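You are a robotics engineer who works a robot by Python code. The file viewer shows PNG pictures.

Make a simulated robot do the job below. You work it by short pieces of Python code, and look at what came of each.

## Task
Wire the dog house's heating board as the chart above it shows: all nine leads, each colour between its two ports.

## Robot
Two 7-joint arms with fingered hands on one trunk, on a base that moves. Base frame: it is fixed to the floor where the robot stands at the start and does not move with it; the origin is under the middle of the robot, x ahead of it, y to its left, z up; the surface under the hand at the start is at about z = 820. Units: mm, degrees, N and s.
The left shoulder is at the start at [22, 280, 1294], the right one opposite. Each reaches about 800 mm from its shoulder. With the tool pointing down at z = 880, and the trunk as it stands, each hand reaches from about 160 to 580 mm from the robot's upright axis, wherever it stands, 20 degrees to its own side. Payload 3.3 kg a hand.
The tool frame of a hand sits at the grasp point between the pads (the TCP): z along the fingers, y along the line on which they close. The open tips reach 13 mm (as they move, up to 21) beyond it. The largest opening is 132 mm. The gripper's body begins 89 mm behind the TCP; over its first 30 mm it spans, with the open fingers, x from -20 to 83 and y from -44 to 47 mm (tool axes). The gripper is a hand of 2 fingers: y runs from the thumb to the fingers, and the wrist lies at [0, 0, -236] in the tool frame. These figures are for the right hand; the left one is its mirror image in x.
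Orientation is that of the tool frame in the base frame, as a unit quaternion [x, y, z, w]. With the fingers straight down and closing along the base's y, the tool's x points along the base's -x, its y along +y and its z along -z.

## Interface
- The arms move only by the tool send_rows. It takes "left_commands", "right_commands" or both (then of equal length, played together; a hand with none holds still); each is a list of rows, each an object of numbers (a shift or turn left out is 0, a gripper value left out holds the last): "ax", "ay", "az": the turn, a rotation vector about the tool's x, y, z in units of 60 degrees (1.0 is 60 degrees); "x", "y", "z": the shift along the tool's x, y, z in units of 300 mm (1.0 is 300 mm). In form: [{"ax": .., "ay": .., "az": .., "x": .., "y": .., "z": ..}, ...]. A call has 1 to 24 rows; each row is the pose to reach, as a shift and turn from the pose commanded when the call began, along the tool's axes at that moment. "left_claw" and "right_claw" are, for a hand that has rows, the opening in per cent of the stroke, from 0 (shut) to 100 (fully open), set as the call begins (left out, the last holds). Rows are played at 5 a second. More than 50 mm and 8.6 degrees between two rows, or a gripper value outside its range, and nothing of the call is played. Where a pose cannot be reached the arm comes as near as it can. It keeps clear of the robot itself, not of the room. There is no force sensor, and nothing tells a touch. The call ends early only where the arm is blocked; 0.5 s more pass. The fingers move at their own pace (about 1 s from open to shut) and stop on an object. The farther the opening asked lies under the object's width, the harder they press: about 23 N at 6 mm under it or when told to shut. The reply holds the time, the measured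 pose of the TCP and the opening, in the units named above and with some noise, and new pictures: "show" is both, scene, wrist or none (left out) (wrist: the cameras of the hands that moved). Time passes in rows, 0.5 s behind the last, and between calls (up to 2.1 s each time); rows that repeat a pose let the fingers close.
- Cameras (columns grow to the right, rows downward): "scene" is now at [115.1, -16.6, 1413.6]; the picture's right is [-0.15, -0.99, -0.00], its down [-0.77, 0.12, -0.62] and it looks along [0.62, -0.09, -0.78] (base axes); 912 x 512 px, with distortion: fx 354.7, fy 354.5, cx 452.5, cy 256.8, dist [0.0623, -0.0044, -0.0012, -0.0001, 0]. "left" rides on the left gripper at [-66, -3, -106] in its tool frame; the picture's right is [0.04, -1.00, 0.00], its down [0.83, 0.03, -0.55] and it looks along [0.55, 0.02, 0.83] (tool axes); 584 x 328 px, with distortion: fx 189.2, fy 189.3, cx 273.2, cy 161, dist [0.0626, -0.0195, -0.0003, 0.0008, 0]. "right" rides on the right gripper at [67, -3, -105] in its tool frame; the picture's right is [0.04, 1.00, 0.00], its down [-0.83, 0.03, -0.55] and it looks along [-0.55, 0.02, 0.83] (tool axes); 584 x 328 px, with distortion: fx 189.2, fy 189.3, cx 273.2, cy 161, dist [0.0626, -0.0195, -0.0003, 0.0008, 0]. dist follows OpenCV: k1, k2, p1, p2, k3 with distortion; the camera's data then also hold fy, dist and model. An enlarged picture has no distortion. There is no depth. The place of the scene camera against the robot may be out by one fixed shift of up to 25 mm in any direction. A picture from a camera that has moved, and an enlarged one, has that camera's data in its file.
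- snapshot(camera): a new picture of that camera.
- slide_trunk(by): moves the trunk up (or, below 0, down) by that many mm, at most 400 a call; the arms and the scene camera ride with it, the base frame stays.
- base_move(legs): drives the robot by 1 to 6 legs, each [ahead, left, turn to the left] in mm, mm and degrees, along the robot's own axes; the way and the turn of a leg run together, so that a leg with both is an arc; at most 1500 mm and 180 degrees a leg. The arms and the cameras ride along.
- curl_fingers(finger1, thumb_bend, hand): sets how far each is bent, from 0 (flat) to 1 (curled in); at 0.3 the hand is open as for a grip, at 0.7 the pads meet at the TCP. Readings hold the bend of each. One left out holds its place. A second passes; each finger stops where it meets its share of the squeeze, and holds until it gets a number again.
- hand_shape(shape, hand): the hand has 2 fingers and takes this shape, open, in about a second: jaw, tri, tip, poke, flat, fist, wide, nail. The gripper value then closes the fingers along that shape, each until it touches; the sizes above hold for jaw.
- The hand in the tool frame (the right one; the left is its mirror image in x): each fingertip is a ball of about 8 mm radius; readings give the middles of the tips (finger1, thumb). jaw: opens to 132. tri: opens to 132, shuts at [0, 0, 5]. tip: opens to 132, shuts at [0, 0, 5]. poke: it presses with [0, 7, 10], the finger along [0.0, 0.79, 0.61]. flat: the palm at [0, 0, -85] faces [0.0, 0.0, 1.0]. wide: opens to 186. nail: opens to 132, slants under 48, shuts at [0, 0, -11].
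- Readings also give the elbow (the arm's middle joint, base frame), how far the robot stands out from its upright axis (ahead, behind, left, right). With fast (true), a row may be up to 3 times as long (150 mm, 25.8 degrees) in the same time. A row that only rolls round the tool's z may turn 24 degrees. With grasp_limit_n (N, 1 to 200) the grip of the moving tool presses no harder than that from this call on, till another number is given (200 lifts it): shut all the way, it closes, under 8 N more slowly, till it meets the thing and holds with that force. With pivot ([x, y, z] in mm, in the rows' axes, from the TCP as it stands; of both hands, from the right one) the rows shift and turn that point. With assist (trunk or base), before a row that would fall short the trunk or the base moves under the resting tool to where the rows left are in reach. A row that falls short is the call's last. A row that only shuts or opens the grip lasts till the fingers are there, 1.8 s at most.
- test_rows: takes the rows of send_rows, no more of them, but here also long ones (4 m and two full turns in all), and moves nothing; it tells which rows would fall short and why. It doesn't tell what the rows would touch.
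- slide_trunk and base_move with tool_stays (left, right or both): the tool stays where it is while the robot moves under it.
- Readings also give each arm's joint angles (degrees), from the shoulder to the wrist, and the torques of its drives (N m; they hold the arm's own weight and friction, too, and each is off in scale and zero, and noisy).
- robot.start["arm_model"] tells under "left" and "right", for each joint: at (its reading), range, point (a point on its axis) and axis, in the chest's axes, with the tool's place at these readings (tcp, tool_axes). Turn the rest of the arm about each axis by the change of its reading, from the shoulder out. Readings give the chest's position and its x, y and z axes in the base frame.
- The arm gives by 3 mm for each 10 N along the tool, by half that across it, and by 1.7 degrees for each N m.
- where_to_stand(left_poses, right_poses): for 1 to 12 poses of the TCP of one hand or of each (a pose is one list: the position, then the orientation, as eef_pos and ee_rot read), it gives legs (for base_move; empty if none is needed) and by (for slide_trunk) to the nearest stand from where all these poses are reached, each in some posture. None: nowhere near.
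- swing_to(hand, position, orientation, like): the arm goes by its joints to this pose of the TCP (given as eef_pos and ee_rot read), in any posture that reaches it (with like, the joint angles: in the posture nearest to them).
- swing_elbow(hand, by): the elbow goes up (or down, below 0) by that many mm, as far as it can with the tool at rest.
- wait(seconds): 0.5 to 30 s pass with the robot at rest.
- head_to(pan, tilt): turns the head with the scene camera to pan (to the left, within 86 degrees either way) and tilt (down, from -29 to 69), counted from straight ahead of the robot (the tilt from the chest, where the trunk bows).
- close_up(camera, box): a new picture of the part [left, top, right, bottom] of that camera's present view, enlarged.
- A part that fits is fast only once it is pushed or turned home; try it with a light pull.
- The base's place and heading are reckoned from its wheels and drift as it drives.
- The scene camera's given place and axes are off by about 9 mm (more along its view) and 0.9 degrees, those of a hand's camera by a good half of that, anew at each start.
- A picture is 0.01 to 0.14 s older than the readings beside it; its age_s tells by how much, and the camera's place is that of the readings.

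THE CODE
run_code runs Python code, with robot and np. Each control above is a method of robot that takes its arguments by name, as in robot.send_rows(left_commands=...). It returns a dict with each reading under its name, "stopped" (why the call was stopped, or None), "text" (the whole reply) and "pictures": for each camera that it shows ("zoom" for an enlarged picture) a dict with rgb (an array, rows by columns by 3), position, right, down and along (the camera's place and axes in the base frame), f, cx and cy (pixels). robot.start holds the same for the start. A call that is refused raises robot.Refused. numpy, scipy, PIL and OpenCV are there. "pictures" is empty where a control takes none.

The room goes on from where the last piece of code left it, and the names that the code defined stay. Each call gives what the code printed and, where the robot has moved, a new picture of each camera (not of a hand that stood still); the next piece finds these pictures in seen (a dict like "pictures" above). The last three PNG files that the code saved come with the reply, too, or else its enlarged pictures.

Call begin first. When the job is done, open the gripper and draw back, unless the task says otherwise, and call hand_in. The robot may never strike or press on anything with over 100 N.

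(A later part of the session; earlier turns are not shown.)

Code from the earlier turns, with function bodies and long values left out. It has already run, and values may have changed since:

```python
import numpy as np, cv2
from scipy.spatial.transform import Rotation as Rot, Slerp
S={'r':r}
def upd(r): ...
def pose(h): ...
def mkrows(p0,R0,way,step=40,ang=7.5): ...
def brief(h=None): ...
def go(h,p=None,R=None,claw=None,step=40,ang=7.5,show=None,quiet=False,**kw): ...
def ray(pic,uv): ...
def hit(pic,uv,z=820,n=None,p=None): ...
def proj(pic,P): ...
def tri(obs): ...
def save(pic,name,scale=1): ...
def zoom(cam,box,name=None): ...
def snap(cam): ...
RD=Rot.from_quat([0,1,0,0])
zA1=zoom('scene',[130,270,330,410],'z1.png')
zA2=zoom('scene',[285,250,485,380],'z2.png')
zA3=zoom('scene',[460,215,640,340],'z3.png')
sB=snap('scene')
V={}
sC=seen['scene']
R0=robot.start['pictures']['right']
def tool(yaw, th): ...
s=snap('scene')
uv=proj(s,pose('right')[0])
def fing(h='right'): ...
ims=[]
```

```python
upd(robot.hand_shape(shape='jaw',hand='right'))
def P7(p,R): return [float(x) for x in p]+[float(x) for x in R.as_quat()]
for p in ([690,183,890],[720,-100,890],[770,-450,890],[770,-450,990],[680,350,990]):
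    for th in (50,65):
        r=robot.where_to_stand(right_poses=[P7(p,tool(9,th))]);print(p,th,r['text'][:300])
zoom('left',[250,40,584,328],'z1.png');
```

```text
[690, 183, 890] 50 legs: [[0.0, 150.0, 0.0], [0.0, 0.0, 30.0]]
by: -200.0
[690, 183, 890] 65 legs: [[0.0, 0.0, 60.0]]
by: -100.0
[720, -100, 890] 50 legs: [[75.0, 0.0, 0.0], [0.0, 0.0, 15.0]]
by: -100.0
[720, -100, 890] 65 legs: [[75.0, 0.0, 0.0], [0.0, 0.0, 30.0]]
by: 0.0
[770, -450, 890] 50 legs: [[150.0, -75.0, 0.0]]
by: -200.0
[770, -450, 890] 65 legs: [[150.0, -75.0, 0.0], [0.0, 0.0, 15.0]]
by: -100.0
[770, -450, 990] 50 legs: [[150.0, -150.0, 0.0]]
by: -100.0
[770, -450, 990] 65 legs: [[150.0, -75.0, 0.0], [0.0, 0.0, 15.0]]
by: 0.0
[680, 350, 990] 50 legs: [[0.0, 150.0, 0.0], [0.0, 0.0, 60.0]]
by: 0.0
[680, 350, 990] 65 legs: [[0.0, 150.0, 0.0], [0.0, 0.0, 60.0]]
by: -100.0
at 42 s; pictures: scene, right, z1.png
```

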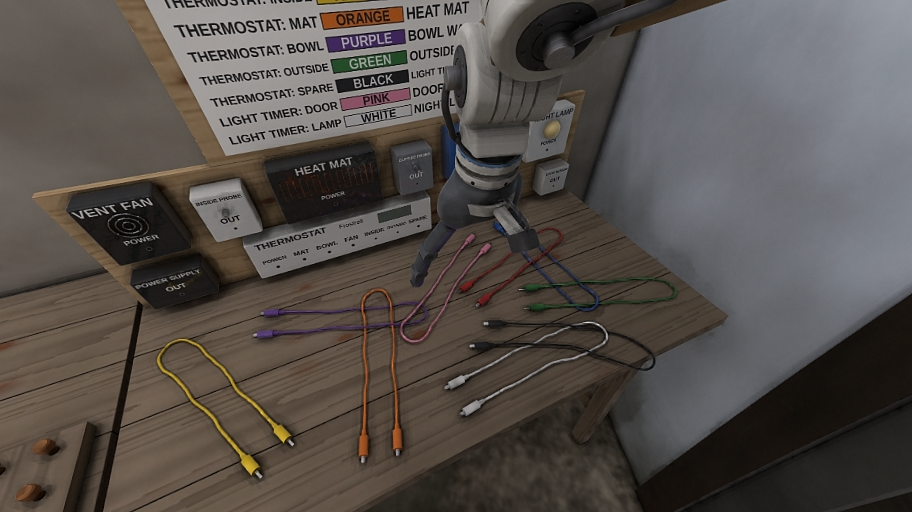

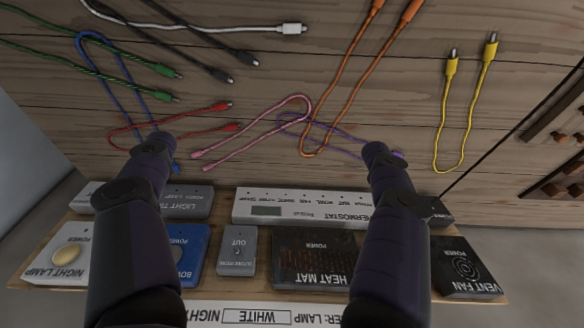

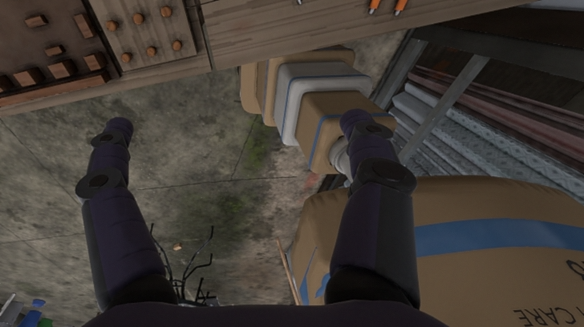

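```python
L1=zoom('left',[330,50,510,210],'z1.png')
go('left',[180,400,1100],RD*Rot.from_euler('z',-60,degrees=True))
brief('left')
L2=snap('left');save(L2,'z2.png',2)
save(robot.start['pictures']['left'],'z3.png',2)
```

```text
left at [ 219.4  379.9 1134.9] err [ 39.4 -20.1  34.9] ang err 19.7 w 131.8
left pos [219.4, 379.9, 1134.9] rot [-0.345, 0.939, -0.001, 0.001] w 131.8 J [169.8, 63.6, -139.7, 144.7, -81.9, 36.8, -70.2] elb [68.7, 532.2, 1434.2]
t 44.7 stopped None chest [6.1, 1.7, 1293.4] xyh [1.0, -1.0, 0.1]
at 45 s; pictures: scene, right, left, z1.png, z2.png, z3.png
```

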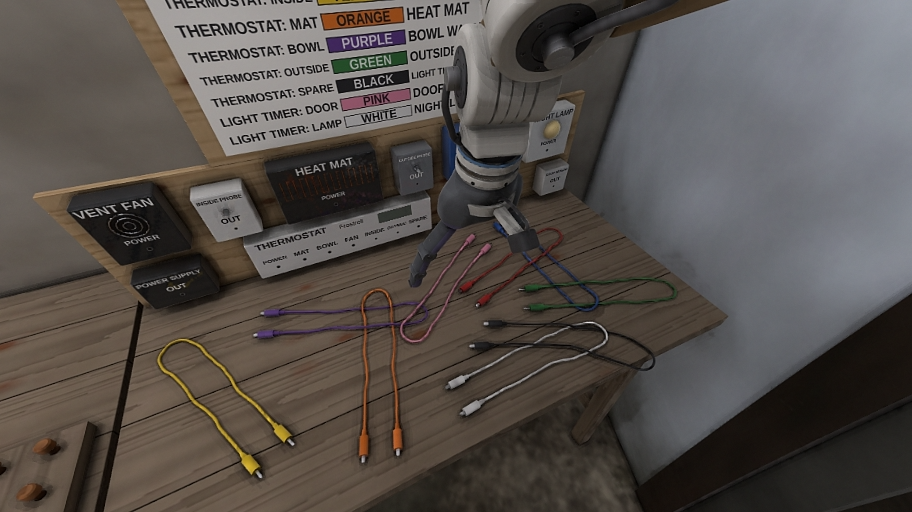

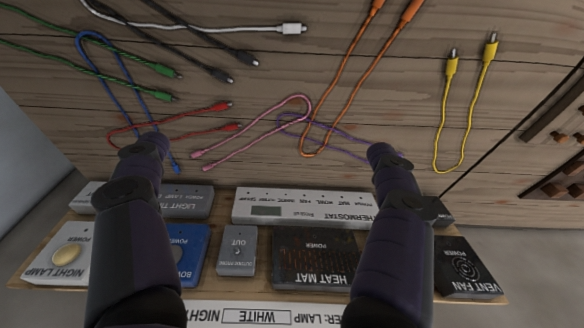

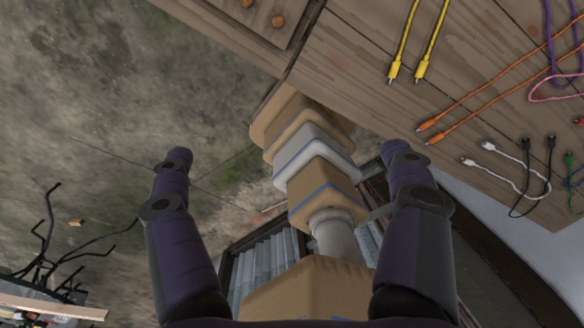

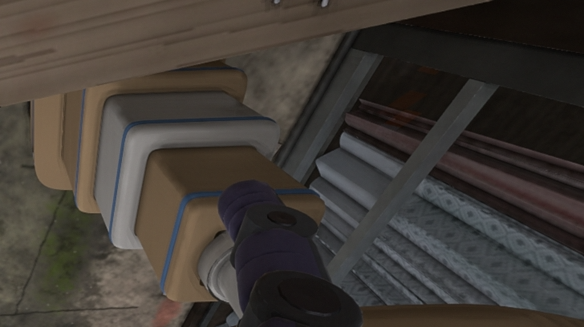

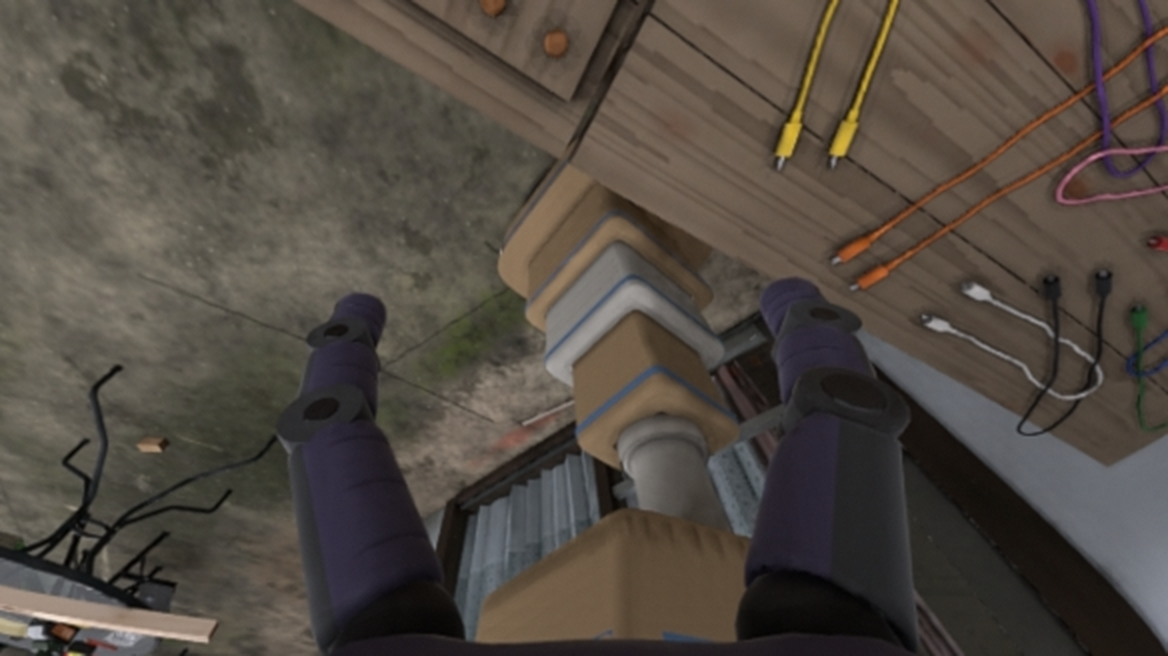

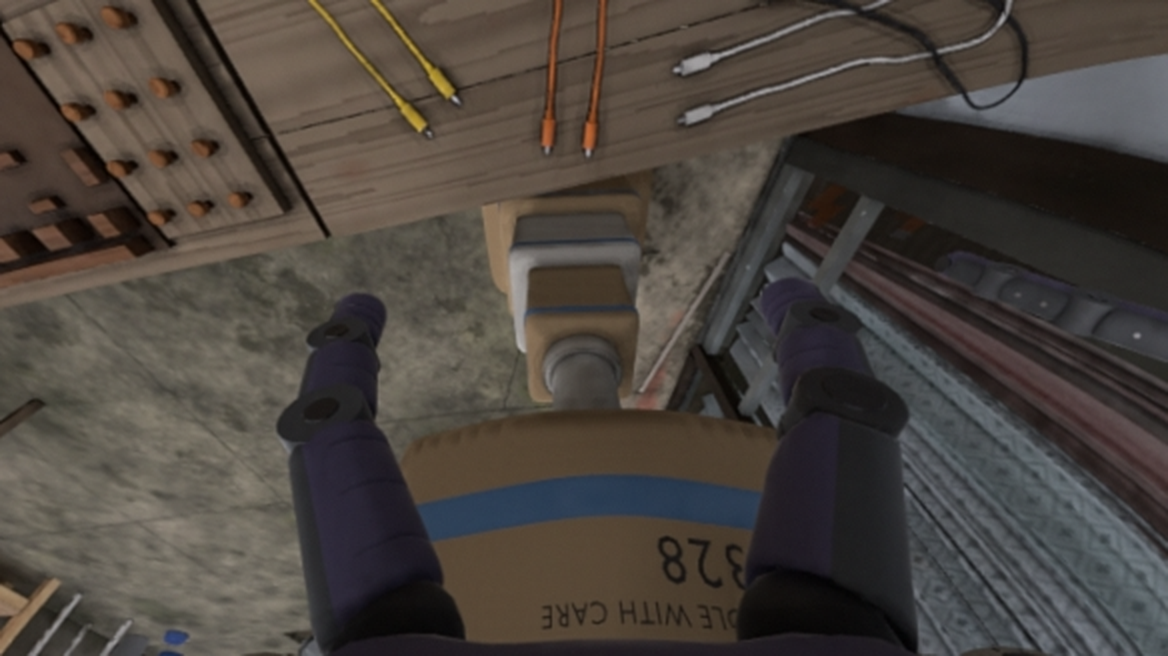

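```python
L0=robot.start['pictures']['left']
print('top box',tri([(L0,[528/2,312/2]),(L1,[186,197]),(L2,[657/2,368/2])]))
print('gray box',tri([(L0,[513/2,245/2]),(L1,[129,126]),(L2,[632/2,277/2])]))
print('brown box',tri([(L0,[505/2,203/2]),(L1,[90,88]),(L2,[615/2,212/2])]))
print('table corner',tri([(L0,[328/2,236/2]),(L2,[566/2,160/2]),(sC,[219,319])]))
print('legs',tri([(sC,[335,350]),(V['c'],[480,503])]),hit(sC,[[335,350],[372,343],[603,300]],0),hit(V['c'],[[480,503],[455,468]],0))
from scipy.optimize import least_squares
AM=robot.start['arm_model']
def fk(h,q):
    m=AM[h];R=np.eye(3);t=np.zeros(3);pts=[]
    for i in range(7):
        a=np.array(m['axis'][i]);a=a/np.linalg.norm(a);p=np.array(m['point'][i])
        pts.append(R@p+t)
        th=np.radians(q[i]-m['at'][i]);K=np.array([[0,-a[2],a[1]],[a[2],0,-a[0]],[-a[1],a[0],0]])
        Ri=np.eye(3)+np.sin(th)*K+(1-np.cos(th))*K@K
        t=R@(p-Ri@p)+t;R=R@Ri
    return R@np.array(m['tcp'])+t,R@np.array(m['tool_axes']).T,np.array(pts)
def chest():
    r=S['r'];return np.array(r['chest position']),np.array(r['chest axes']).T
for h in ('left','right'):
    p,R,pts=fk(h,S['r'][h+'_joint angles']);c,C=chest()
    print(C@p+c,pose(h)[0],np.degrees((Rot.from_matrix(C@R).inv()*pose(h)[1]).magnitude()),C@pts[3]+c,S['r'][h+'_elbow'])
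```

```text
top box (array([ 87.74,  77.22, 823.86]), [1.2, 2.8, 3.0])
gray box (array([124.43, 111.43, 634.47]), [1.0, 2.7, 1.7])
brown box (array([151.86, 145.35, 441.26]), [3.7, 13.4, 14.2])
table corner (array([214.38, 360.51, 811.83]), [5.8, 10.2, 15.4])
legs (array([149.92, 168.43, 862.9 ]), [3.3, 3.3]) [[ 246.32  443.1     0.  ]
 [ 271.    306.8     0.  ]
 [ 439.42 -596.47    0.  ]] [[280.67 284.51   0.  ]
 [259.03 411.13   0.  ]]
[ 217.29  380.81 1135.25] [ 219.4  379.9 1134.9] 0.28088313193871506 [  70.09  536.99 1432.07] [68.7, 532.2, 1434.2]
[ 427.71 -144.36 1103.76] [ 430.5 -146.4 1100. ] 0.10566695109037179 [ 257.56 -316.05 1463.94] [259.1, -321.5, 1464.1]
at 45 s; pictures: none, as the robot has not moved
```

```python
go('left',[330,300,1150],RD)
go('left',[330,300,1150],RD)
go('right',[380,-240,1130],RD)
r=upd(robot.base_move(legs=[[20,-100,0],[0,0,9.5],[110,-20,0]]))
print(r['text'])
```

```text
left at [ 331.1  298.5 1148. ] err [ 1.1 -1.5 -2. ] ang err 0.3 w 131.8
left at [ 329.5  300.6 1149.6] err [-0.5  0.6 -0.4] ang err 0.1 w 131.8
right at [ 382.4 -242.4 1130.9] err [ 2.4 -2.4  0.9] ang err 0.3 w 131.5
clock: 51.5
left_eef_pos: [411.3, 243.1, 1150.4]
left_ee_rot: [-0.079, 0.997, 0.001, -0.001]
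left_width: 131.8
left_shape: jaw
left_bend: [0.3, 0.3]
left_fingertips: [[0.4, 73.9, 4.6], [-0.8, -75.5, 4.4]]
left_joint angles: [146.8, 38.5, -129.3, 119.9, -69.9, 36.0, -107.2]
left_joint torques: [9.65, -2.59, 4.27, -2.61, -0.09, 0.0, 0.01]
left_elbow: [227.6, 362.2, 1483.6]
right_eef_pos: [547.4, -283.9, 1130.6]
right_ee_rot: [-0.079, 0.997, 0.001, 0.0]
right_width: 131.5
right_shape: jaw
right_bend: [0.3, 0.3]
right_fingertips: [[0.2, 73.4, 4.1], [0.5, -75.2, 4.8]]
right_joint angles: [136.8, 26.0, -126.9, 106.3, -65.4, 35.2, 74.7]
right_joint torques: [14.89, -1.15, 3.74, -3.48, -0.11, -0.06, 0.1]
right_elbow: [408.2, -450.4, 1477.6]
trunk travel left (down, up): [-574.0, 187.0]
robot x, y, heading: [132.5, -110.6, 9.1]
stands out: [428.0, 299.0, 517.0, 457.0]
chest position: [137.5, -104.6, 1291.9]
chest axes: [[0.9874, 0.1575, -0.0116], [-0.1575, 0.9875, -0.0002], [0.0115, 0.0021, 0.9999]]
head pan, tilt: [-15.0, 45.0]
at 51 s; pictures: scene, right, left
```

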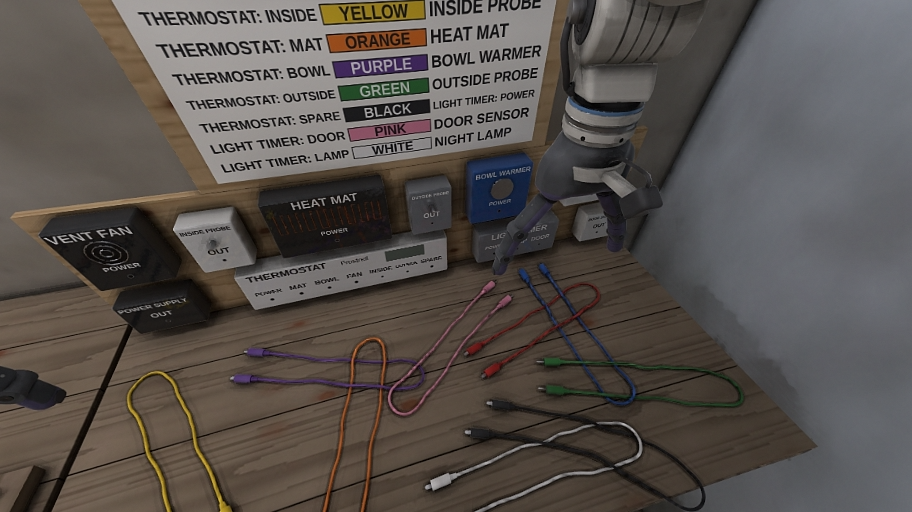

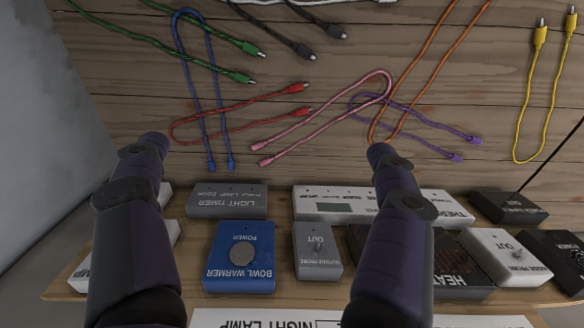

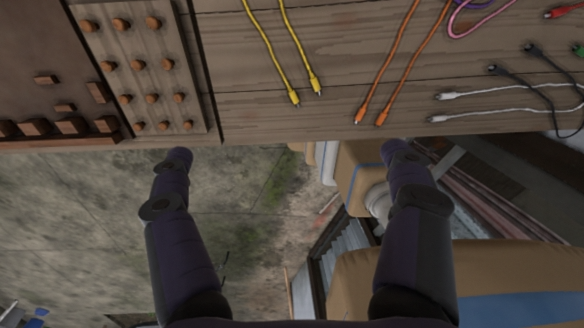

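```python
PSI=9.1
def T2B(u,v,z):
    c,s=np.cos(np.radians(PSI)),np.sin(np.radians(PSI));return np.array([c*u-s*v,s*u+c*v,z])
def B2T(p):
    p=np.array(p,float);c,s=np.cos(np.radians(PSI)),np.sin(np.radians(PSI));return np.stack([c*p[...,0]+s*p[...,1],-s*p[...,0]+c*p[...,1],p[...,2]],-1)
def tool(h,yaw,th,roll=0):
    R=Rot.from_euler('z',yaw,degrees=True)*Rot.from_euler('x',roll,degrees=True)*Rot.from_euler('y',-(90-th),degrees=True)*RD
    return R if h=='right' else R*Rot.from_euler('z',180,degrees=True)
rng=np.random.default_rng(0)
def ik(h,p,R,q0=None,dz=0,n=1,wm=1.0):
    c,C=chest();c=c+[0,0,dz];pt=C.T@(np.array(p)-c);Rt=C.T@R.as_matrix()
    lo,hi=np.array(AM[h]['range']).T;mid=(lo+hi)/2;half=(hi-lo)/2
    def f(q):
        pp,RR,_=fk(h,q)
        return np.r_[pp-pt,Rot.from_matrix(Rt.T@RR).as_rotvec()*300,wm*((q-mid)/half)**4]
    out=[]
    for i in range(n):
        q=np.clip(np.array(q0 if q0 is not None else S['r'][h+'_joint angles'],float),lo+1,hi-1) if i==0 else mid+half*rng.uniform(-.8,.8,7)
        s=least_squares(f,q,bounds=(lo,hi),max_nfev=60)
        e=np.linalg.norm(s.fun[:6]);mg=np.min(np.minimum(s.x-lo,hi-s.x))
        out.append((round(e,1),round(mg,0),s.x,C@fk(h,s.x)[2][3]+c,s.cost))
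    out.sort(key=lambda o:o[4]);return out[0]
import time;t=time.time()
for dz in (0,-100,-180):
  print('dz',dz)
  for h,vs in (('right',(-600,-400,-250,-100)),('left',(-150,0,150,260))):
    for v in vs:
        s=''
        for z in (865,985):
            o=ik(h,T2B(735,v,z),tool(h,PSI,65),dz=dz,n=3);s+=' | e%.0f m%.0f %s %s'%(o[0],o[1],o[2].round(0),B2T(o[3]).round(0))
        print(h,v,s)
print(time.time()-t)
```

```text
dz 0
right -600  | e15 m0 [  73.   21. -147.   11.  -13.   36.   45.] [ 391. -496. 1186.] | e0 m34 [ 61.  20.  17.  36. -22. -75. -93.] [ 385. -510. 1185.]
right -400  | e0 m32 [ 54.   9. -21.  34. -31. -54. -49.] [ 383. -440. 1143.] | e0 m23 [  90.   19. -100.   46.  -61.   -5.   28.] [ 420. -470. 1287.]
right -250  | e2 m9 [ 62. -14. -18.  12.  -0. -50. -67.] [ 394. -324. 1182.] | e0 m19 [ 75.  -4. -41.  26. -56. -56.  -7.] [ 419. -363. 1237.]
right -100  | e53 m0 [ 60. -23. -37.  16.  -7. -51. -42.] [ 371. -274. 1178.] | e50 m0 [  95.  -23. -135.   32.  -47.   16.   70.] [ 396. -271. 1292.]
left -150  | e54 m0 [ 59. -23. -37.  17.  -7. -51. -41.] [ 371.   27. 1177.] | e52 m0 [  95.  -23. -134.   32.  -47.   15.   70.] [ 396.   24. 1291.]
left 0  | e4 m0 [ 73. -17. 147.  12.  16.  36. 134.] [ 398.   84. 1186.] | e0 m11 [  92.  -12. -125.   25.  -56.   14.   49.] [ 416.   75. 1284.]
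left 150  | e0 m22 [ 63.  11. -45.  24. -43. -38. -25.] [ 402.  191. 1178.] | e0 m24 [  91.   18. -102.   47.  -60.   -4.   30.] [ 421.  222. 1288.]
left 260  | e0 m23 [ 56.  15.  -6.  25. -27. -52. -72.] [ 383.  232. 1155.] | e0 m33 [ 59.  17.   4.  45. -51. -75. -53.] [ 387.  245. 1171.]
dz -100
right -600  | e0 m12 [  88.   25. -135.   20.  -37.   35.   25.] [ 407. -507. 1162.] | e0 m9 [ 104.   25. -138.   23.  -51.   41.   19.] [ 405. -507. 1235.]
right -400  | e0 m24 [ 86.  18. -96.  43. -60.  -8.  25.] [ 419. -467. 1170.] | e0 m23 [ 108.   17. -118.   52.  -61.   12.   40.] [ 412. -463. 1267.]
right -250  | e0 m11 [  90.  -12. -128.   24.  -53.   15.   50.] [ 415. -321. 1172.] | e0 m12 [ 106.  -11. -127.   31.  -61.   24.   51.] [ 412. -327. 1250.]
right -100  | e32 m0 [ 68. -23. -32.  21. -16. -64. -37.] [ 387. -276. 1115.] | e28 m0 [ 80. -23. -22.  24. -29. -77. -30.] [ 399. -280. 1171.]
left -150  | e33 m0 [ 68. -23. -33.  22. -16. -64. -36.] [ 386.   29. 1114.] | e30 m0 [ 80. -23. -23.  24. -29. -77. -30.] [ 399.   33. 1169.]
left 0  | e0 m17 [ 63.  -6. -25.  39. -36. -72. -32.] [ 403.  117. 1080.] | e0 m16 [ 84.  -7. -24.  24. -65. -71.  -8.] [ 424.  111. 1186.]
left 150  | e0 m25 [  88.   18. -100.   45.  -59.   -6.   27.] [ 421.  219. 1173.] | e0 m19 [ 107.   17. -113.   50.  -65.    9.   37.] [ 414.  216. 1261.]
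left 260  | e0 m27 [ 87.  27. -98.  37. -57.   1.  12.] [ 407.  264. 1170.] | e0 m19 [ 105.   26. -112.   42.  -65.   13.   20.] [ 402.  263. 1251.]
dz -180
right -600  | e0 m19 [ 76.  28.   0.  21. -50. -68. -64.] [ 392. -538. 1077.] | e8 m0 [ 112.   22. -147.   21.  -54.   50.   19.] [ 400. -497. 1194.]
right -400  | e0 m21 [ 100.   18. -108.   50.  -63.    3.   35.] [ 417. -470. 1153.] | e0 m17 [ 116.   11. -123.   42.  -67.   25.   36.] [ 403. -436. 1226.]
right -250  | e0 m13 [ 100.  -10. -122.   30.  -61.   16.   48.] [ 416. -330. 1145.] | e0 m14 [ 90.  -9.  -7.  24. -59. -87. -20.] [ 422. -353. 1140.]
right -100  | e27 m0 [ 76. -23. -26.  24. -24. -73. -33.] [ 396. -278. 1070.] | e36 m0 [ 90. -23. -14.  20. -35. -81. -28.] [ 400. -283. 1140.]
left -150  | e28 m0 [ 76. -23. -26.  24. -25. -73. -32.] [ 396.   32. 1069.] | e38 m0 [ 90. -23. -15.  20. -36. -81. -27.] [ 401.   37. 1139.]
left 0  | e0 m17 [ 81.  -6. -32.  26. -63. -64.  -6.] [ 423.  114. 1086.] | e0 m1 [ 116.  -15. -146.   31.  -53.   46.   62.] [ 395.   66. 1211.]
left 150  | e0 m21 [ 100.   18. -109.   50.  -63.    3.   35.] [ 418.  222. 1153.] | e0 m17 [ 117.   11. -123.   42.  -67.   25.   36.] [ 403.  187. 1226.]
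left 260  | e0 m21 [  99.   28. -107.   42.  -63.    7.   18.] [ 404.  269. 1144.] | e0 m18 [ 115.   18. -129.   32.  -66.   32.   21.] [ 401.  227. 1214.]
18.40966558456421
at 51 s; pictures: none, as the robot has not moved
```

```python
def test(h,p,R):
    p0,R0=pose(h);rows=mkrows(p0,R0,[(p,R)],step=40,ang=7.5)
    if len(rows)>24: rows=mkrows(p0,R0,[(p,R)],step=np.linalg.norm(np.array(p)-p0)/23.5+1e-3,ang=np.degrees((R0.inv()*R).magnitude())/23.5+1e-3)
    return robot.test_rows(**{h+'_commands':rows})
r=upd(robot.slide_trunk(by=-100));brief()
r=upd(robot.base_move(legs=[[30,0,0]]));brief();print(r['chest axes'])
t=test('right',T2B(620,-400,980),tool('right',PSI,60));print(t)
```

```text
left pos [408.6, 243.1, 1049.9] rot [-0.079, 0.997, 0.001, 0.0] w 131.8 J [137.4, 43.5, -112.4, 119.9, -83.8, 32.9, -108.4] elb [249.1, 381.2, 1352.0]
right pos [546.1, -283.7, 1032.5] rot [-0.079, 0.997, 0.002, 0.001] w 131.5 J [126.5, 31.0, -107.8, 104.7, -83.5, 28.7, 70.9] elb [436.1, -468.4, 1337.7]
t 53.3 stopped None chest [139.9, -102.7, 1192.3] xyh [132.2, -110.6, 9.1]
left pos [435.0, 247.5, 1051.5] rot [-0.08, 0.997, 0.002, 0.002] w 131.8 J [137.5, 43.7, -112.2, 120.3, -83.8, 32.9, -108.1] elb [277.5, 385.6, 1351.0]
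right pos [572.4, -280.8, 1033.3] rot [-0.08, 0.997, 0.001, 0.003] w 131.5 J [126.6, 31.1, -107.7, 105.2, -83.5, 28.7, 71.2] elb [468.2, -463.0, 1339.0]
t 54.3 stopped None chest [167.3, -99.1, 1193.0] xyh [160.9, -103.0, 8.9]
[[0.9871, 0.1578, -0.0275], [-0.1579, 0.9875, -0.0003], [0.0271, 0.0046, 0.9996]]
{'stopped': None, 'text': 'every row is in reach\nright fingertips at the last pose, as now bent (base frame): [[669.0, -222.0, 974.0], [692.0, -369.0, 974.0]]', 'every row is in reach': '', 'right fingertips at the last pose, as now bent (base frame)': [[669.0, -222.0, 974.0], [692.0, -369.0, 974.0]], 'pictures': {}}
at 54 s; pictures: scene, right, left
```

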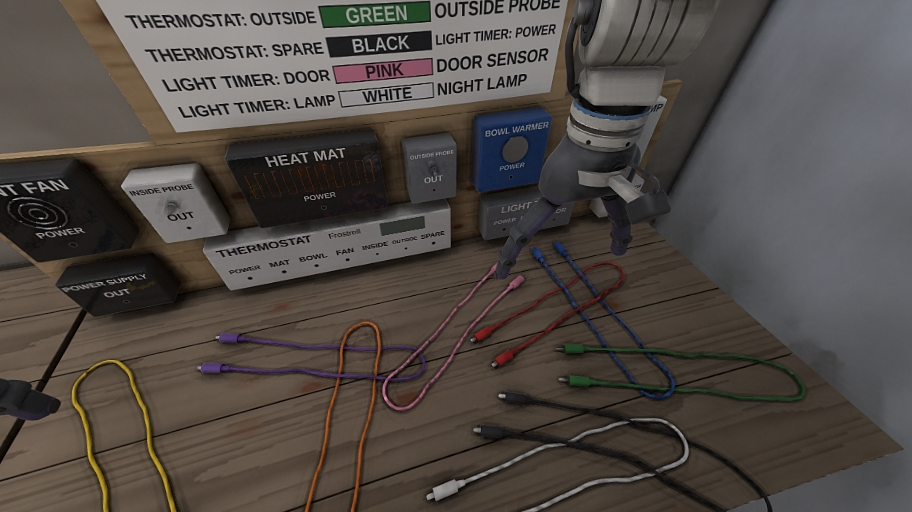

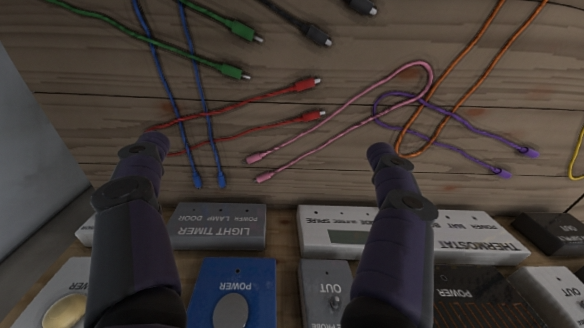

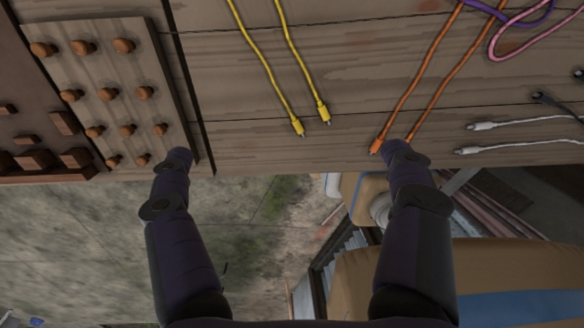

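```python
def mv(h,p=None,R=None,fix=1,tol=1.5,**kw):
    p0,R0=pose(h)
    if p is None:p=p0
    if R is None:R=R0
    t=test(h,p,R)
    if 'every row is in reach' not in t['text']:
        print('NOT IN REACH:',t['text']);raise RuntimeError('reach')
    r=go(h,p,R,quiet=True,**kw)
    if r['stopped']: raise RuntimeError('stopped')
    kw.pop('claw',None)
    for i in range(fix):
        pe,Re=pose(h)
        if np.linalg.norm(pe-p)>tol or np.degrees((Re.inv()*R).magnitude())>0.7: r=go(h,p,R,quiet=True,**kw)
    return r
def hpic(h,box=None):
    r=robot.snapshot(camera=h) if box is None else robot.close_up(camera=h,box=[int(round(b)) for b in box])
    p=dict(list(r['pictures'].values())[0]);p['keys']=[k for k in r]
    return p
mv('right',T2B(620,-400,980),tool('right',PSI,60));brief('right')
p=hpic('right');print(p['keys']);print({a:b for a,b in p.items() if a!='rgb'})
for i in range(3):
    p=hpic('right');print(p['position'],p['along']*1000)
for i in range(3):
    r=robot.wait(seconds=0.5);print(r['right_eef_pos'],r['right_ee_rot'])
save(p,'z1.png',2)
```

```text
right at [ 678.7 -295.   977.6] err [ 3.24  1.91 -2.4 ] ang err 0.5 w 131.5
right pos [675.1, -295.8, 980.9] rot [-0.077, 0.962, 0.022, 0.261] w 131.5 J [122.5, 40.1, -119.3, 117.4, -63.5, -12.5, 74.2] elb [461.6, -506.9, 1302.9]
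t 56.9 stopped None chest [170.5, -98.9, 1194.3] xyh [160.9, -103.0, 8.9]
['stopped', 'text', 'taken', 'pictures']
{'position': array([ 566.9, -317.1, 1039.2]), 'right': array([-0.19,  0.98, -0.02]), 'down': array([0.43, 0.1 , 0.9 ]), 'along': array([ 0.88,  0.17, -0.44]), 'f': 189.2, 'cx': 273.2, 'cy': 161.0, 'fy': 189.3, 'dist': array([ 0.06, -0.02, -0.  ,  0.  ,  0.  ]), 'model': 'radial', 'age_s': 0.038, 'keys': ['stopped', 'text', 'taken', 'pictures']}
[ 566.9 -317.1 1039.2] [ 882.   165.9 -441.1]
[ 566.9 -317.1 1039.2] [ 882.   165.9 -441.1]
[ 566.9 -317.1 1039.2] [ 882.   165.9 -441.1]
[676.0, -295.7, 980.3] [-0.078, 0.963, 0.021, 0.259]
[676.0, -295.6, 980.3] [-0.078, 0.963, 0.021, 0.259]
[676.0, -295.6, 980.3] [-0.078, 0.963, 0.021, 0.259]
at 58 s; pictures: scene, right, z1.png
```

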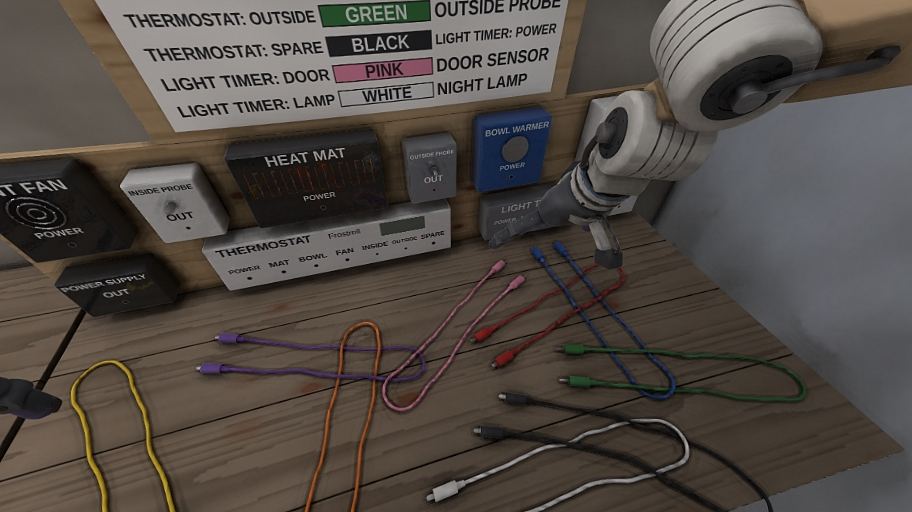

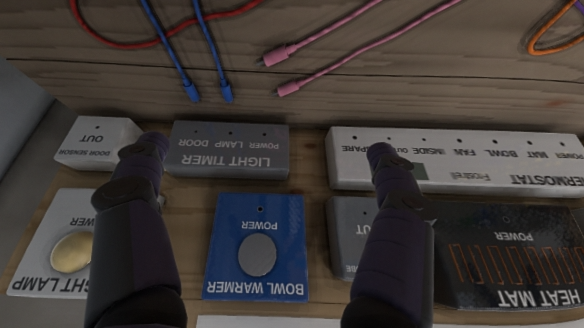

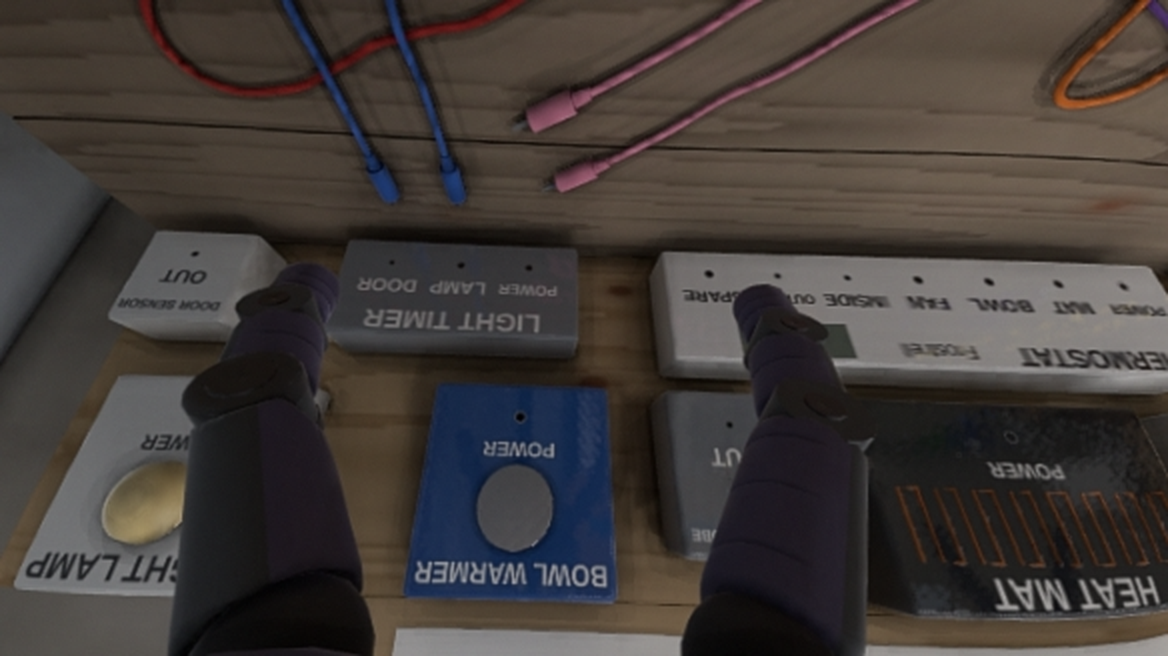

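```python
sc=seen['scene'];rp=p
a={'SPARE':((709,274),(433,243)),'OUTSIDE':((778,276),(406,248)),'INSIDE':((847,278),(377,253)),'FAN':((918,280),(347,259)),'BOWL':((989,282),(316,265)),'MAT':((1058,284),(284,271)),'TPOWER':((1123,287),(250,278)),'heat':((1011,437),(323,208)),'oprobe':((729,425),(435,190)),'warmer':((520,416),(511,178))}
for k,(x,y) in a.items():
    P,e=tri([(rp,np.array(x)/2-.25),(sc,y)]);print(k,B2T(P),e)
print(B2T(tri([(rp,[553/2,111/2]),(sc,[517,283])])[0]))
print(B2T(tri([(rp,[382/2,185/2]),(sc,[559,248])])[0]))
```

```text
SPARE [ 785.73 -250.86  844.23] [6.3, 6.3]
OUTSIDE [ 780.08 -195.5   848.67] [5.9, 5.9]
INSIDE [ 778.64 -139.28  850.18] [5.7, 5.7]
FAN [775.77 -83.56 851.79] [6.1, 6.1]
BOWL [773.   -28.74 853.47] [6.3, 6.3]
MAT [770.41  25.   855.11] [6.2, 6.2]
TPOWER [768.05  79.27 856.25] [7.1, 7.1]
heat [772.4  -73.56 977.91] [8.5, 8.5]
oprobe [ 778.35 -260.64  975.58] [8.4, 8.4]
warmer [ 780.67 -405.97  973.3 ] [10.0, 10.0]
[ 685.1  -396.41  785.15]
[ 807.32 -564.88  733.36]
at 58 s; pictures: none, as the robot has not moved
```

```python
def tiles(h,n=3):
    W,H=(584,328) if h!='scene' else (912,512)
    out=[]
    for i in range(n):
        for j in range(n):
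            out.append(hpic(h,[W*i/n,H*j/n,W*(i+1)/n,H*(j+1)/n]))
    return out
CAL={'right':[],'left':[]}
def grab(h):
    upd(robot.wait(seconds=0.5))
    d=dict(full=hpic(h),tiles=tiles(h),p=pose(h)[0],R=pose(h)[1],J=S['r'][h+'_joint angles']);CAL[h].append(d);return d
poses=[(620,-400,980,0,60,0),(660,-400,920,0,60,0),(660,-320,920,25,60,0),(640,-330,1000,35,75,0),(620,-400,1000,0,85,0),(620,-520,980,-25,65,0),(660,-540,930,-10,55,0),(640,-450,950,0,60,-22),(640,-330,950,0,60,25),(650,-280,940,10,45,10),(540,-380,940,0,70,0),(540,-380,940,50,80,0),(540,-400,960,-45,80,0),(600,-420,1030,0,50,0)]
for (u,v,z,yaw,th,ro) in poses:
    try:
        mv('right',T2B(u,v,z),tool('right',PSI+yaw,th,ro),fix=0)
    except RuntimeError as e:
        if str(e)=='stopped':raise
        continue
    grab('right');print((u,v,z,yaw,th,ro),S['r']['right_joint angles'],S['r']['right_elbow'],S['r']['chest position'])
```

```text
(620, -400, 980, 0, 60, 0) [122.3, 40.1, -119.4, 117.3, -63.7, -12.6, 74.6] [465.1, -505.9, 1304.1] [170.6, -98.9, 1194.3]
(660, -400, 920, 0, 60, 0) [110.9, 36.7, -121.1, 104.6, -55.0, -17.3, 64.7] [488.0, -485.8, 1262.9] [170.9, -98.8, 1194.3]
(660, -320, 920, 25, 60, 0) [109.4, 33.0, -120.4, 102.0, -45.0, -10.1, 42.2] [495.7, -469.7, 1263.8] [170.9, -99.2, 1195.7]
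right at [ 680.7 -222.7 1000.8] err [-3.44  1.93  0.8 ] ang err 0.3 w 131.5
(640, -330, 1000, 35, 75, 0) [121.5, 25.1, -118.5, 88.5, -61.5, 20.4, 30.8] [489.1, -431.5, 1320.8] [170.9, -99.0, 1195.7]
(620, -400, 1000, 0, 85, 0) [122.0, 25.7, -120.5, 81.9, -74.2, 25.1, 53.4] [481.8, -437.0, 1320.3] [171.0, -99.1, 1195.4]
(620, -520, 980, -25, 65, 0) [124.5, 46.9, -122.9, 105.2, -72.1, -5.8, 79.8] [449.9, -534.9, 1295.7] [169.3, -98.8, 1192.4]
(660, -540, 930, -10, 55, 0) [115.0, 56.1, -126.0, 104.9, -51.2, -20.9, 53.8] [439.2, -571.3, 1247.9] [169.1, -99.6, 1192.4]
(640, -450, 950, 0, 60, -22) [115.9, 28.0, -123.5, 108.2, -75.5, -20.5, 71.6] [492.2, -445.6, 1290.7] [170.2, -98.4, 1192.9]
(640, -330, 950, 0, 60, 25) [105.0, 48.5, -110.0, 112.4, -43.2, -12.8, 67.1] [468.3, -535.7, 1235.5] [169.5, -99.3, 1194.0]
(650, -280, 940, 10, 45, 10) [104.3, 34.2, -114.0, 116.6, -44.2, -36.9, 66.4] [501.3, -473.8, 1236.2] [169.0, -98.8, 1190.3]
(540, -380, 940, 0, 70, 0) [117.6, 39.0, -114.8, 128.0, -70.4, -9.5, 86.3] [474.3, -499.2, 1288.6] [169.8, -99.0, 1191.4]
(540, -380, 940, 50, 80, 0) [118.0, 41.4, -116.9, 113.2, -64.8, 11.3, 21.5] [472.8, -509.4, 1287.6] [168.9, -98.5, 1193.3]
(540, -400, 960, -45, 80, 0) [122.6, 31.0, -118.6, 112.8, -74.5, 11.3, 122.1] [474.0, -463.6, 1317.6] [170.0, -98.0, 1193.3]
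(600, -420, 1030, 0, 50, 0) [133.3, 47.0, -122.2, 131.8, -65.3, -19.0, 80.3] [428.8, -540.0, 1327.4] [170.1, -98.1, 1194.5]
at 86 s; pictures: scene, right, 268_zoom.png, 269_zoom.png, 270_zoom.png
```

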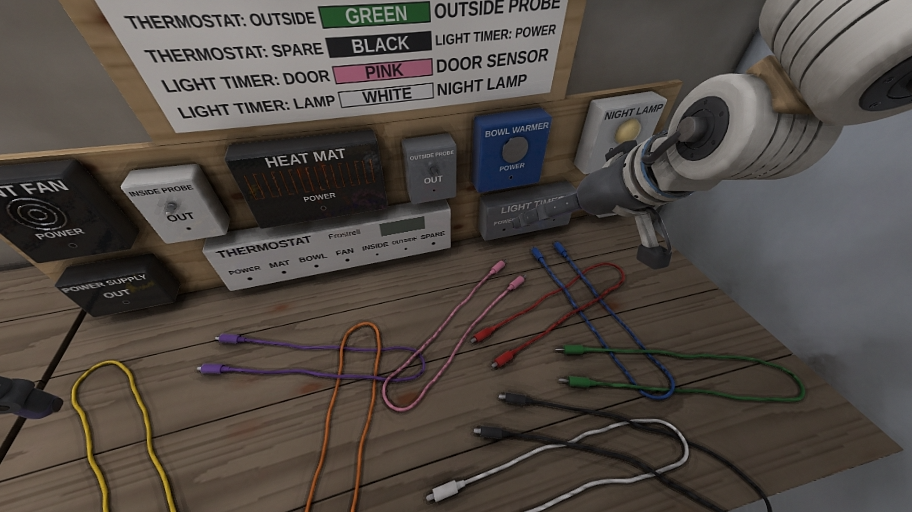

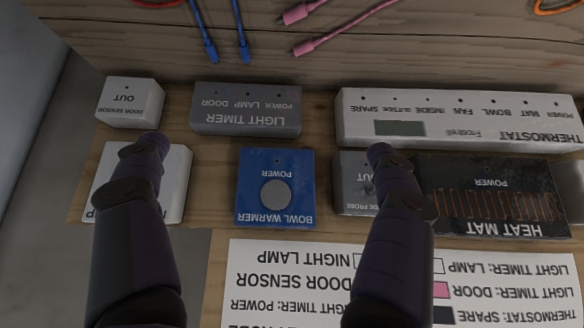

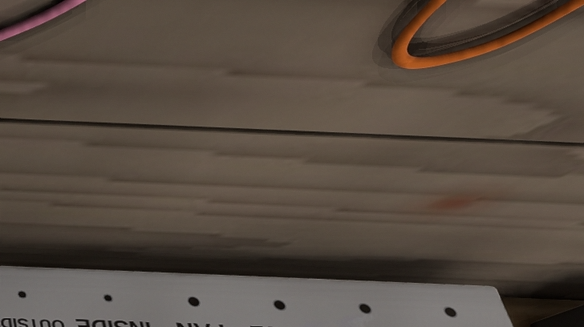

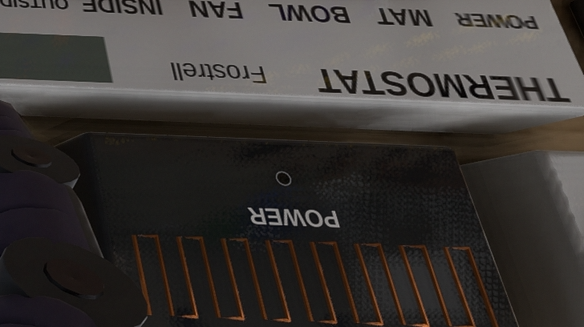

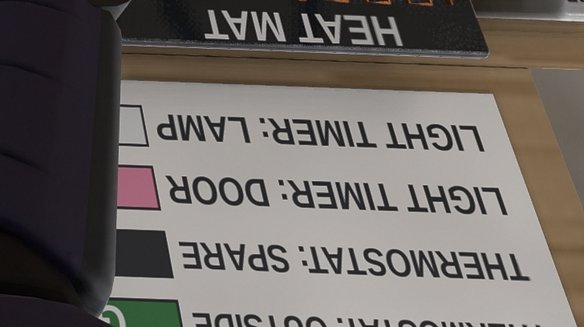

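```python
EU=T2B(1,0,0);EV=T2B(0,1,0);EZ=np.array([0,0,1.])
def rect(pic,P,e1,e2,half=12,res=0.1):
    hx,hy=(half,half) if np.isscalar(half) else half
    gx=np.arange(-hx,hx+res/2,res);gy=np.arange(-hy,hy+res/2,res);X,Y=np.meshgrid(gx,gy)
    pts=np.array(P)+X[...,None]*e1+Y[...,None]*e2
    Q=pts-pic['position'];x=Q@pic['right']/(Q@pic['along']);y=Q@pic['down']/(Q@pic['along'])
    if pic.get('dist') is not None:
        k1,k2,p1,p2,k3=pic['dist'];r2=x*x+y*y;c=1+k1*r2+k2*r2*r2+k3*r2**3
        x,y=x*c+2*p1*x*y+p2*(r2+2*x*x),y*c+p1*(r2+2*y*y)+2*p2*x*y
    u=(x*pic['f']+pic['cx']).astype(np.float32);v=(y*pic.get('fy',pic['f'])+pic['cy']).astype(np.float32)
    u[(Q@pic['along'])<=0]=-10
    return cv2.remap(pic['rgb'],u,v,cv2.INTER_LINEAR,borderValue=(128,128,128)),pts
def findhole(pic,P,r,half=10,res=0.1,ring=0.7):
    im,pts=rect(pic,P,-EV,-EZ,half+r+2,res)
    g=im.astype(np.float32).mean(2)
    n=int((r+ring)/res)+2;X,Y=np.meshgrid(np.arange(-n,n+1),np.arange(-n,n+1));D=np.hypot(X,Y)*res
    inn=np.clip((r-D)/0.3+.5,0,1);out=np.clip((r+ring-D)/0.3+.5,0,1)-inn
    K=(out/out.sum()-inn/inn.sum()).astype(np.float32)
    sc=cv2.filter2D(g,-1,K);m=int((r+2)/res);sc[:m]=0;sc[-m:]=0;sc[:,:m]=0;sc[:,-m:]=0
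    i,j=np.unravel_index(np.argmax(sc),sc.shape)
    # refine: centroid of top response
    w=np.clip(sc[max(i-8,0):i+9,max(j-8,0):j+9]-0.85*sc[i,j],0,None);pp=pts[max(i-8,0):i+9,max(j-8,0):j+9]
    if w.sum()<=0: return None,0,im,None
    Pc=(pp*w[...,None]).sum((0,1))/w.sum()
    # roundness check: min over 8 sectors
    ang=np.arctan2(Y,X);pt=g[i-n:i+n+1,j-n:j+n+1];vi=(pt*inn).sum()/inn.sum()
    sec=[(pt*out*(np.cos(ang-a)>0.92)).sum()/(out*(np.cos(ang-a)>0.92)).sum()-vi for a in np.arange(8)*np.pi/4]
    return proj(pic,Pc),min(sec),im,(i,j)
names=['supply','TPOWER','MAT','BOWL','FAN','INSIDE','OUTSIDE','SPARE','LPOWER','LLAMP','LDOOR','door','vent','iprobe','heat','oprobe','warmer','lamp']
rad={k:(1.95 if k in('INSIDE','OUTSIDE','LDOOR','door','iprobe','oprobe') else 2.95) for k in names}
px={'door':(194,254),'LDOOR':(393,263),'LLAMP':(461,265),'LPOWER':(528,268),**{k:v[0] for k,v in a.items()}}
lp=CAL['right'][-1]['full']
px2={'door':(127,86),'LDOOR':(217,92),'LLAMP':(248,93),'LPOWER':(279,94),'SPARE':(362,97),'OUTSIDE':(395,99),'INSIDE':(428,99),'FAN':(460,100),'BOWL':(493,102),'MAT':(525,103),'TPOWER':(555,104),'warmer':(276,161),'heat':(490,168)}
H={}
for k in px:
    H[k]=hit(rp,np.array(px[k])/2-.25,n=EU,p=T2B(765,0,0))
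    if k in px2:print(k,B2T(H[k]),B2T(tri([(rp,np.array(px[k])/2-.25),(lp,px2[k])])[0]))
save(np.vstack([np.hstack([CAL['right'][i]['full']['rgb'] for i in js]) for js in ((1,2,3),(4,5,6),(7,8,9),(10,11,12))]),'z1.png')
```

```text
door [ 765.   -666.46  864.68] [ 752.93 -654.79  871.85]
LDOOR [ 765.   -518.76  865.32] [ 752.89 -513.53  872.96]
LLAMP [ 765.   -465.59  864.68] [ 751.81 -462.65  872.91]
LPOWER [ 765.   -411.92  865.22] [ 743.33 -411.63  878.8 ]
SPARE [ 765.   -265.82  865.64] [ 696.49 -303.77  912.16]
OUTSIDE [ 765.   -211.11  865.81] [ 735.4  -233.51  885.98]
INSIDE [ 765.   -157.23  866.03] [ 729.9  -190.06  889.27]
FAN [ 765.   -102.28  866.18] [ 728.43 -144.77  890.55]
BOWL [765.   -47.06 866.21] [749.25 -69.12 876.98]
MAT [765.     8.21 866.06] [747.23 -20.44 878.15]
TPOWER [765.    63.31 866.63] [735.93  10.89 885.84]
heat [765.   -91.56 986.69] [ 739.66 -119.63  991.22]
warmer [ 765.   -412.64  983.68] [ 768.   -413.02  982.78]
at 86 s; pictures: z1.png
```

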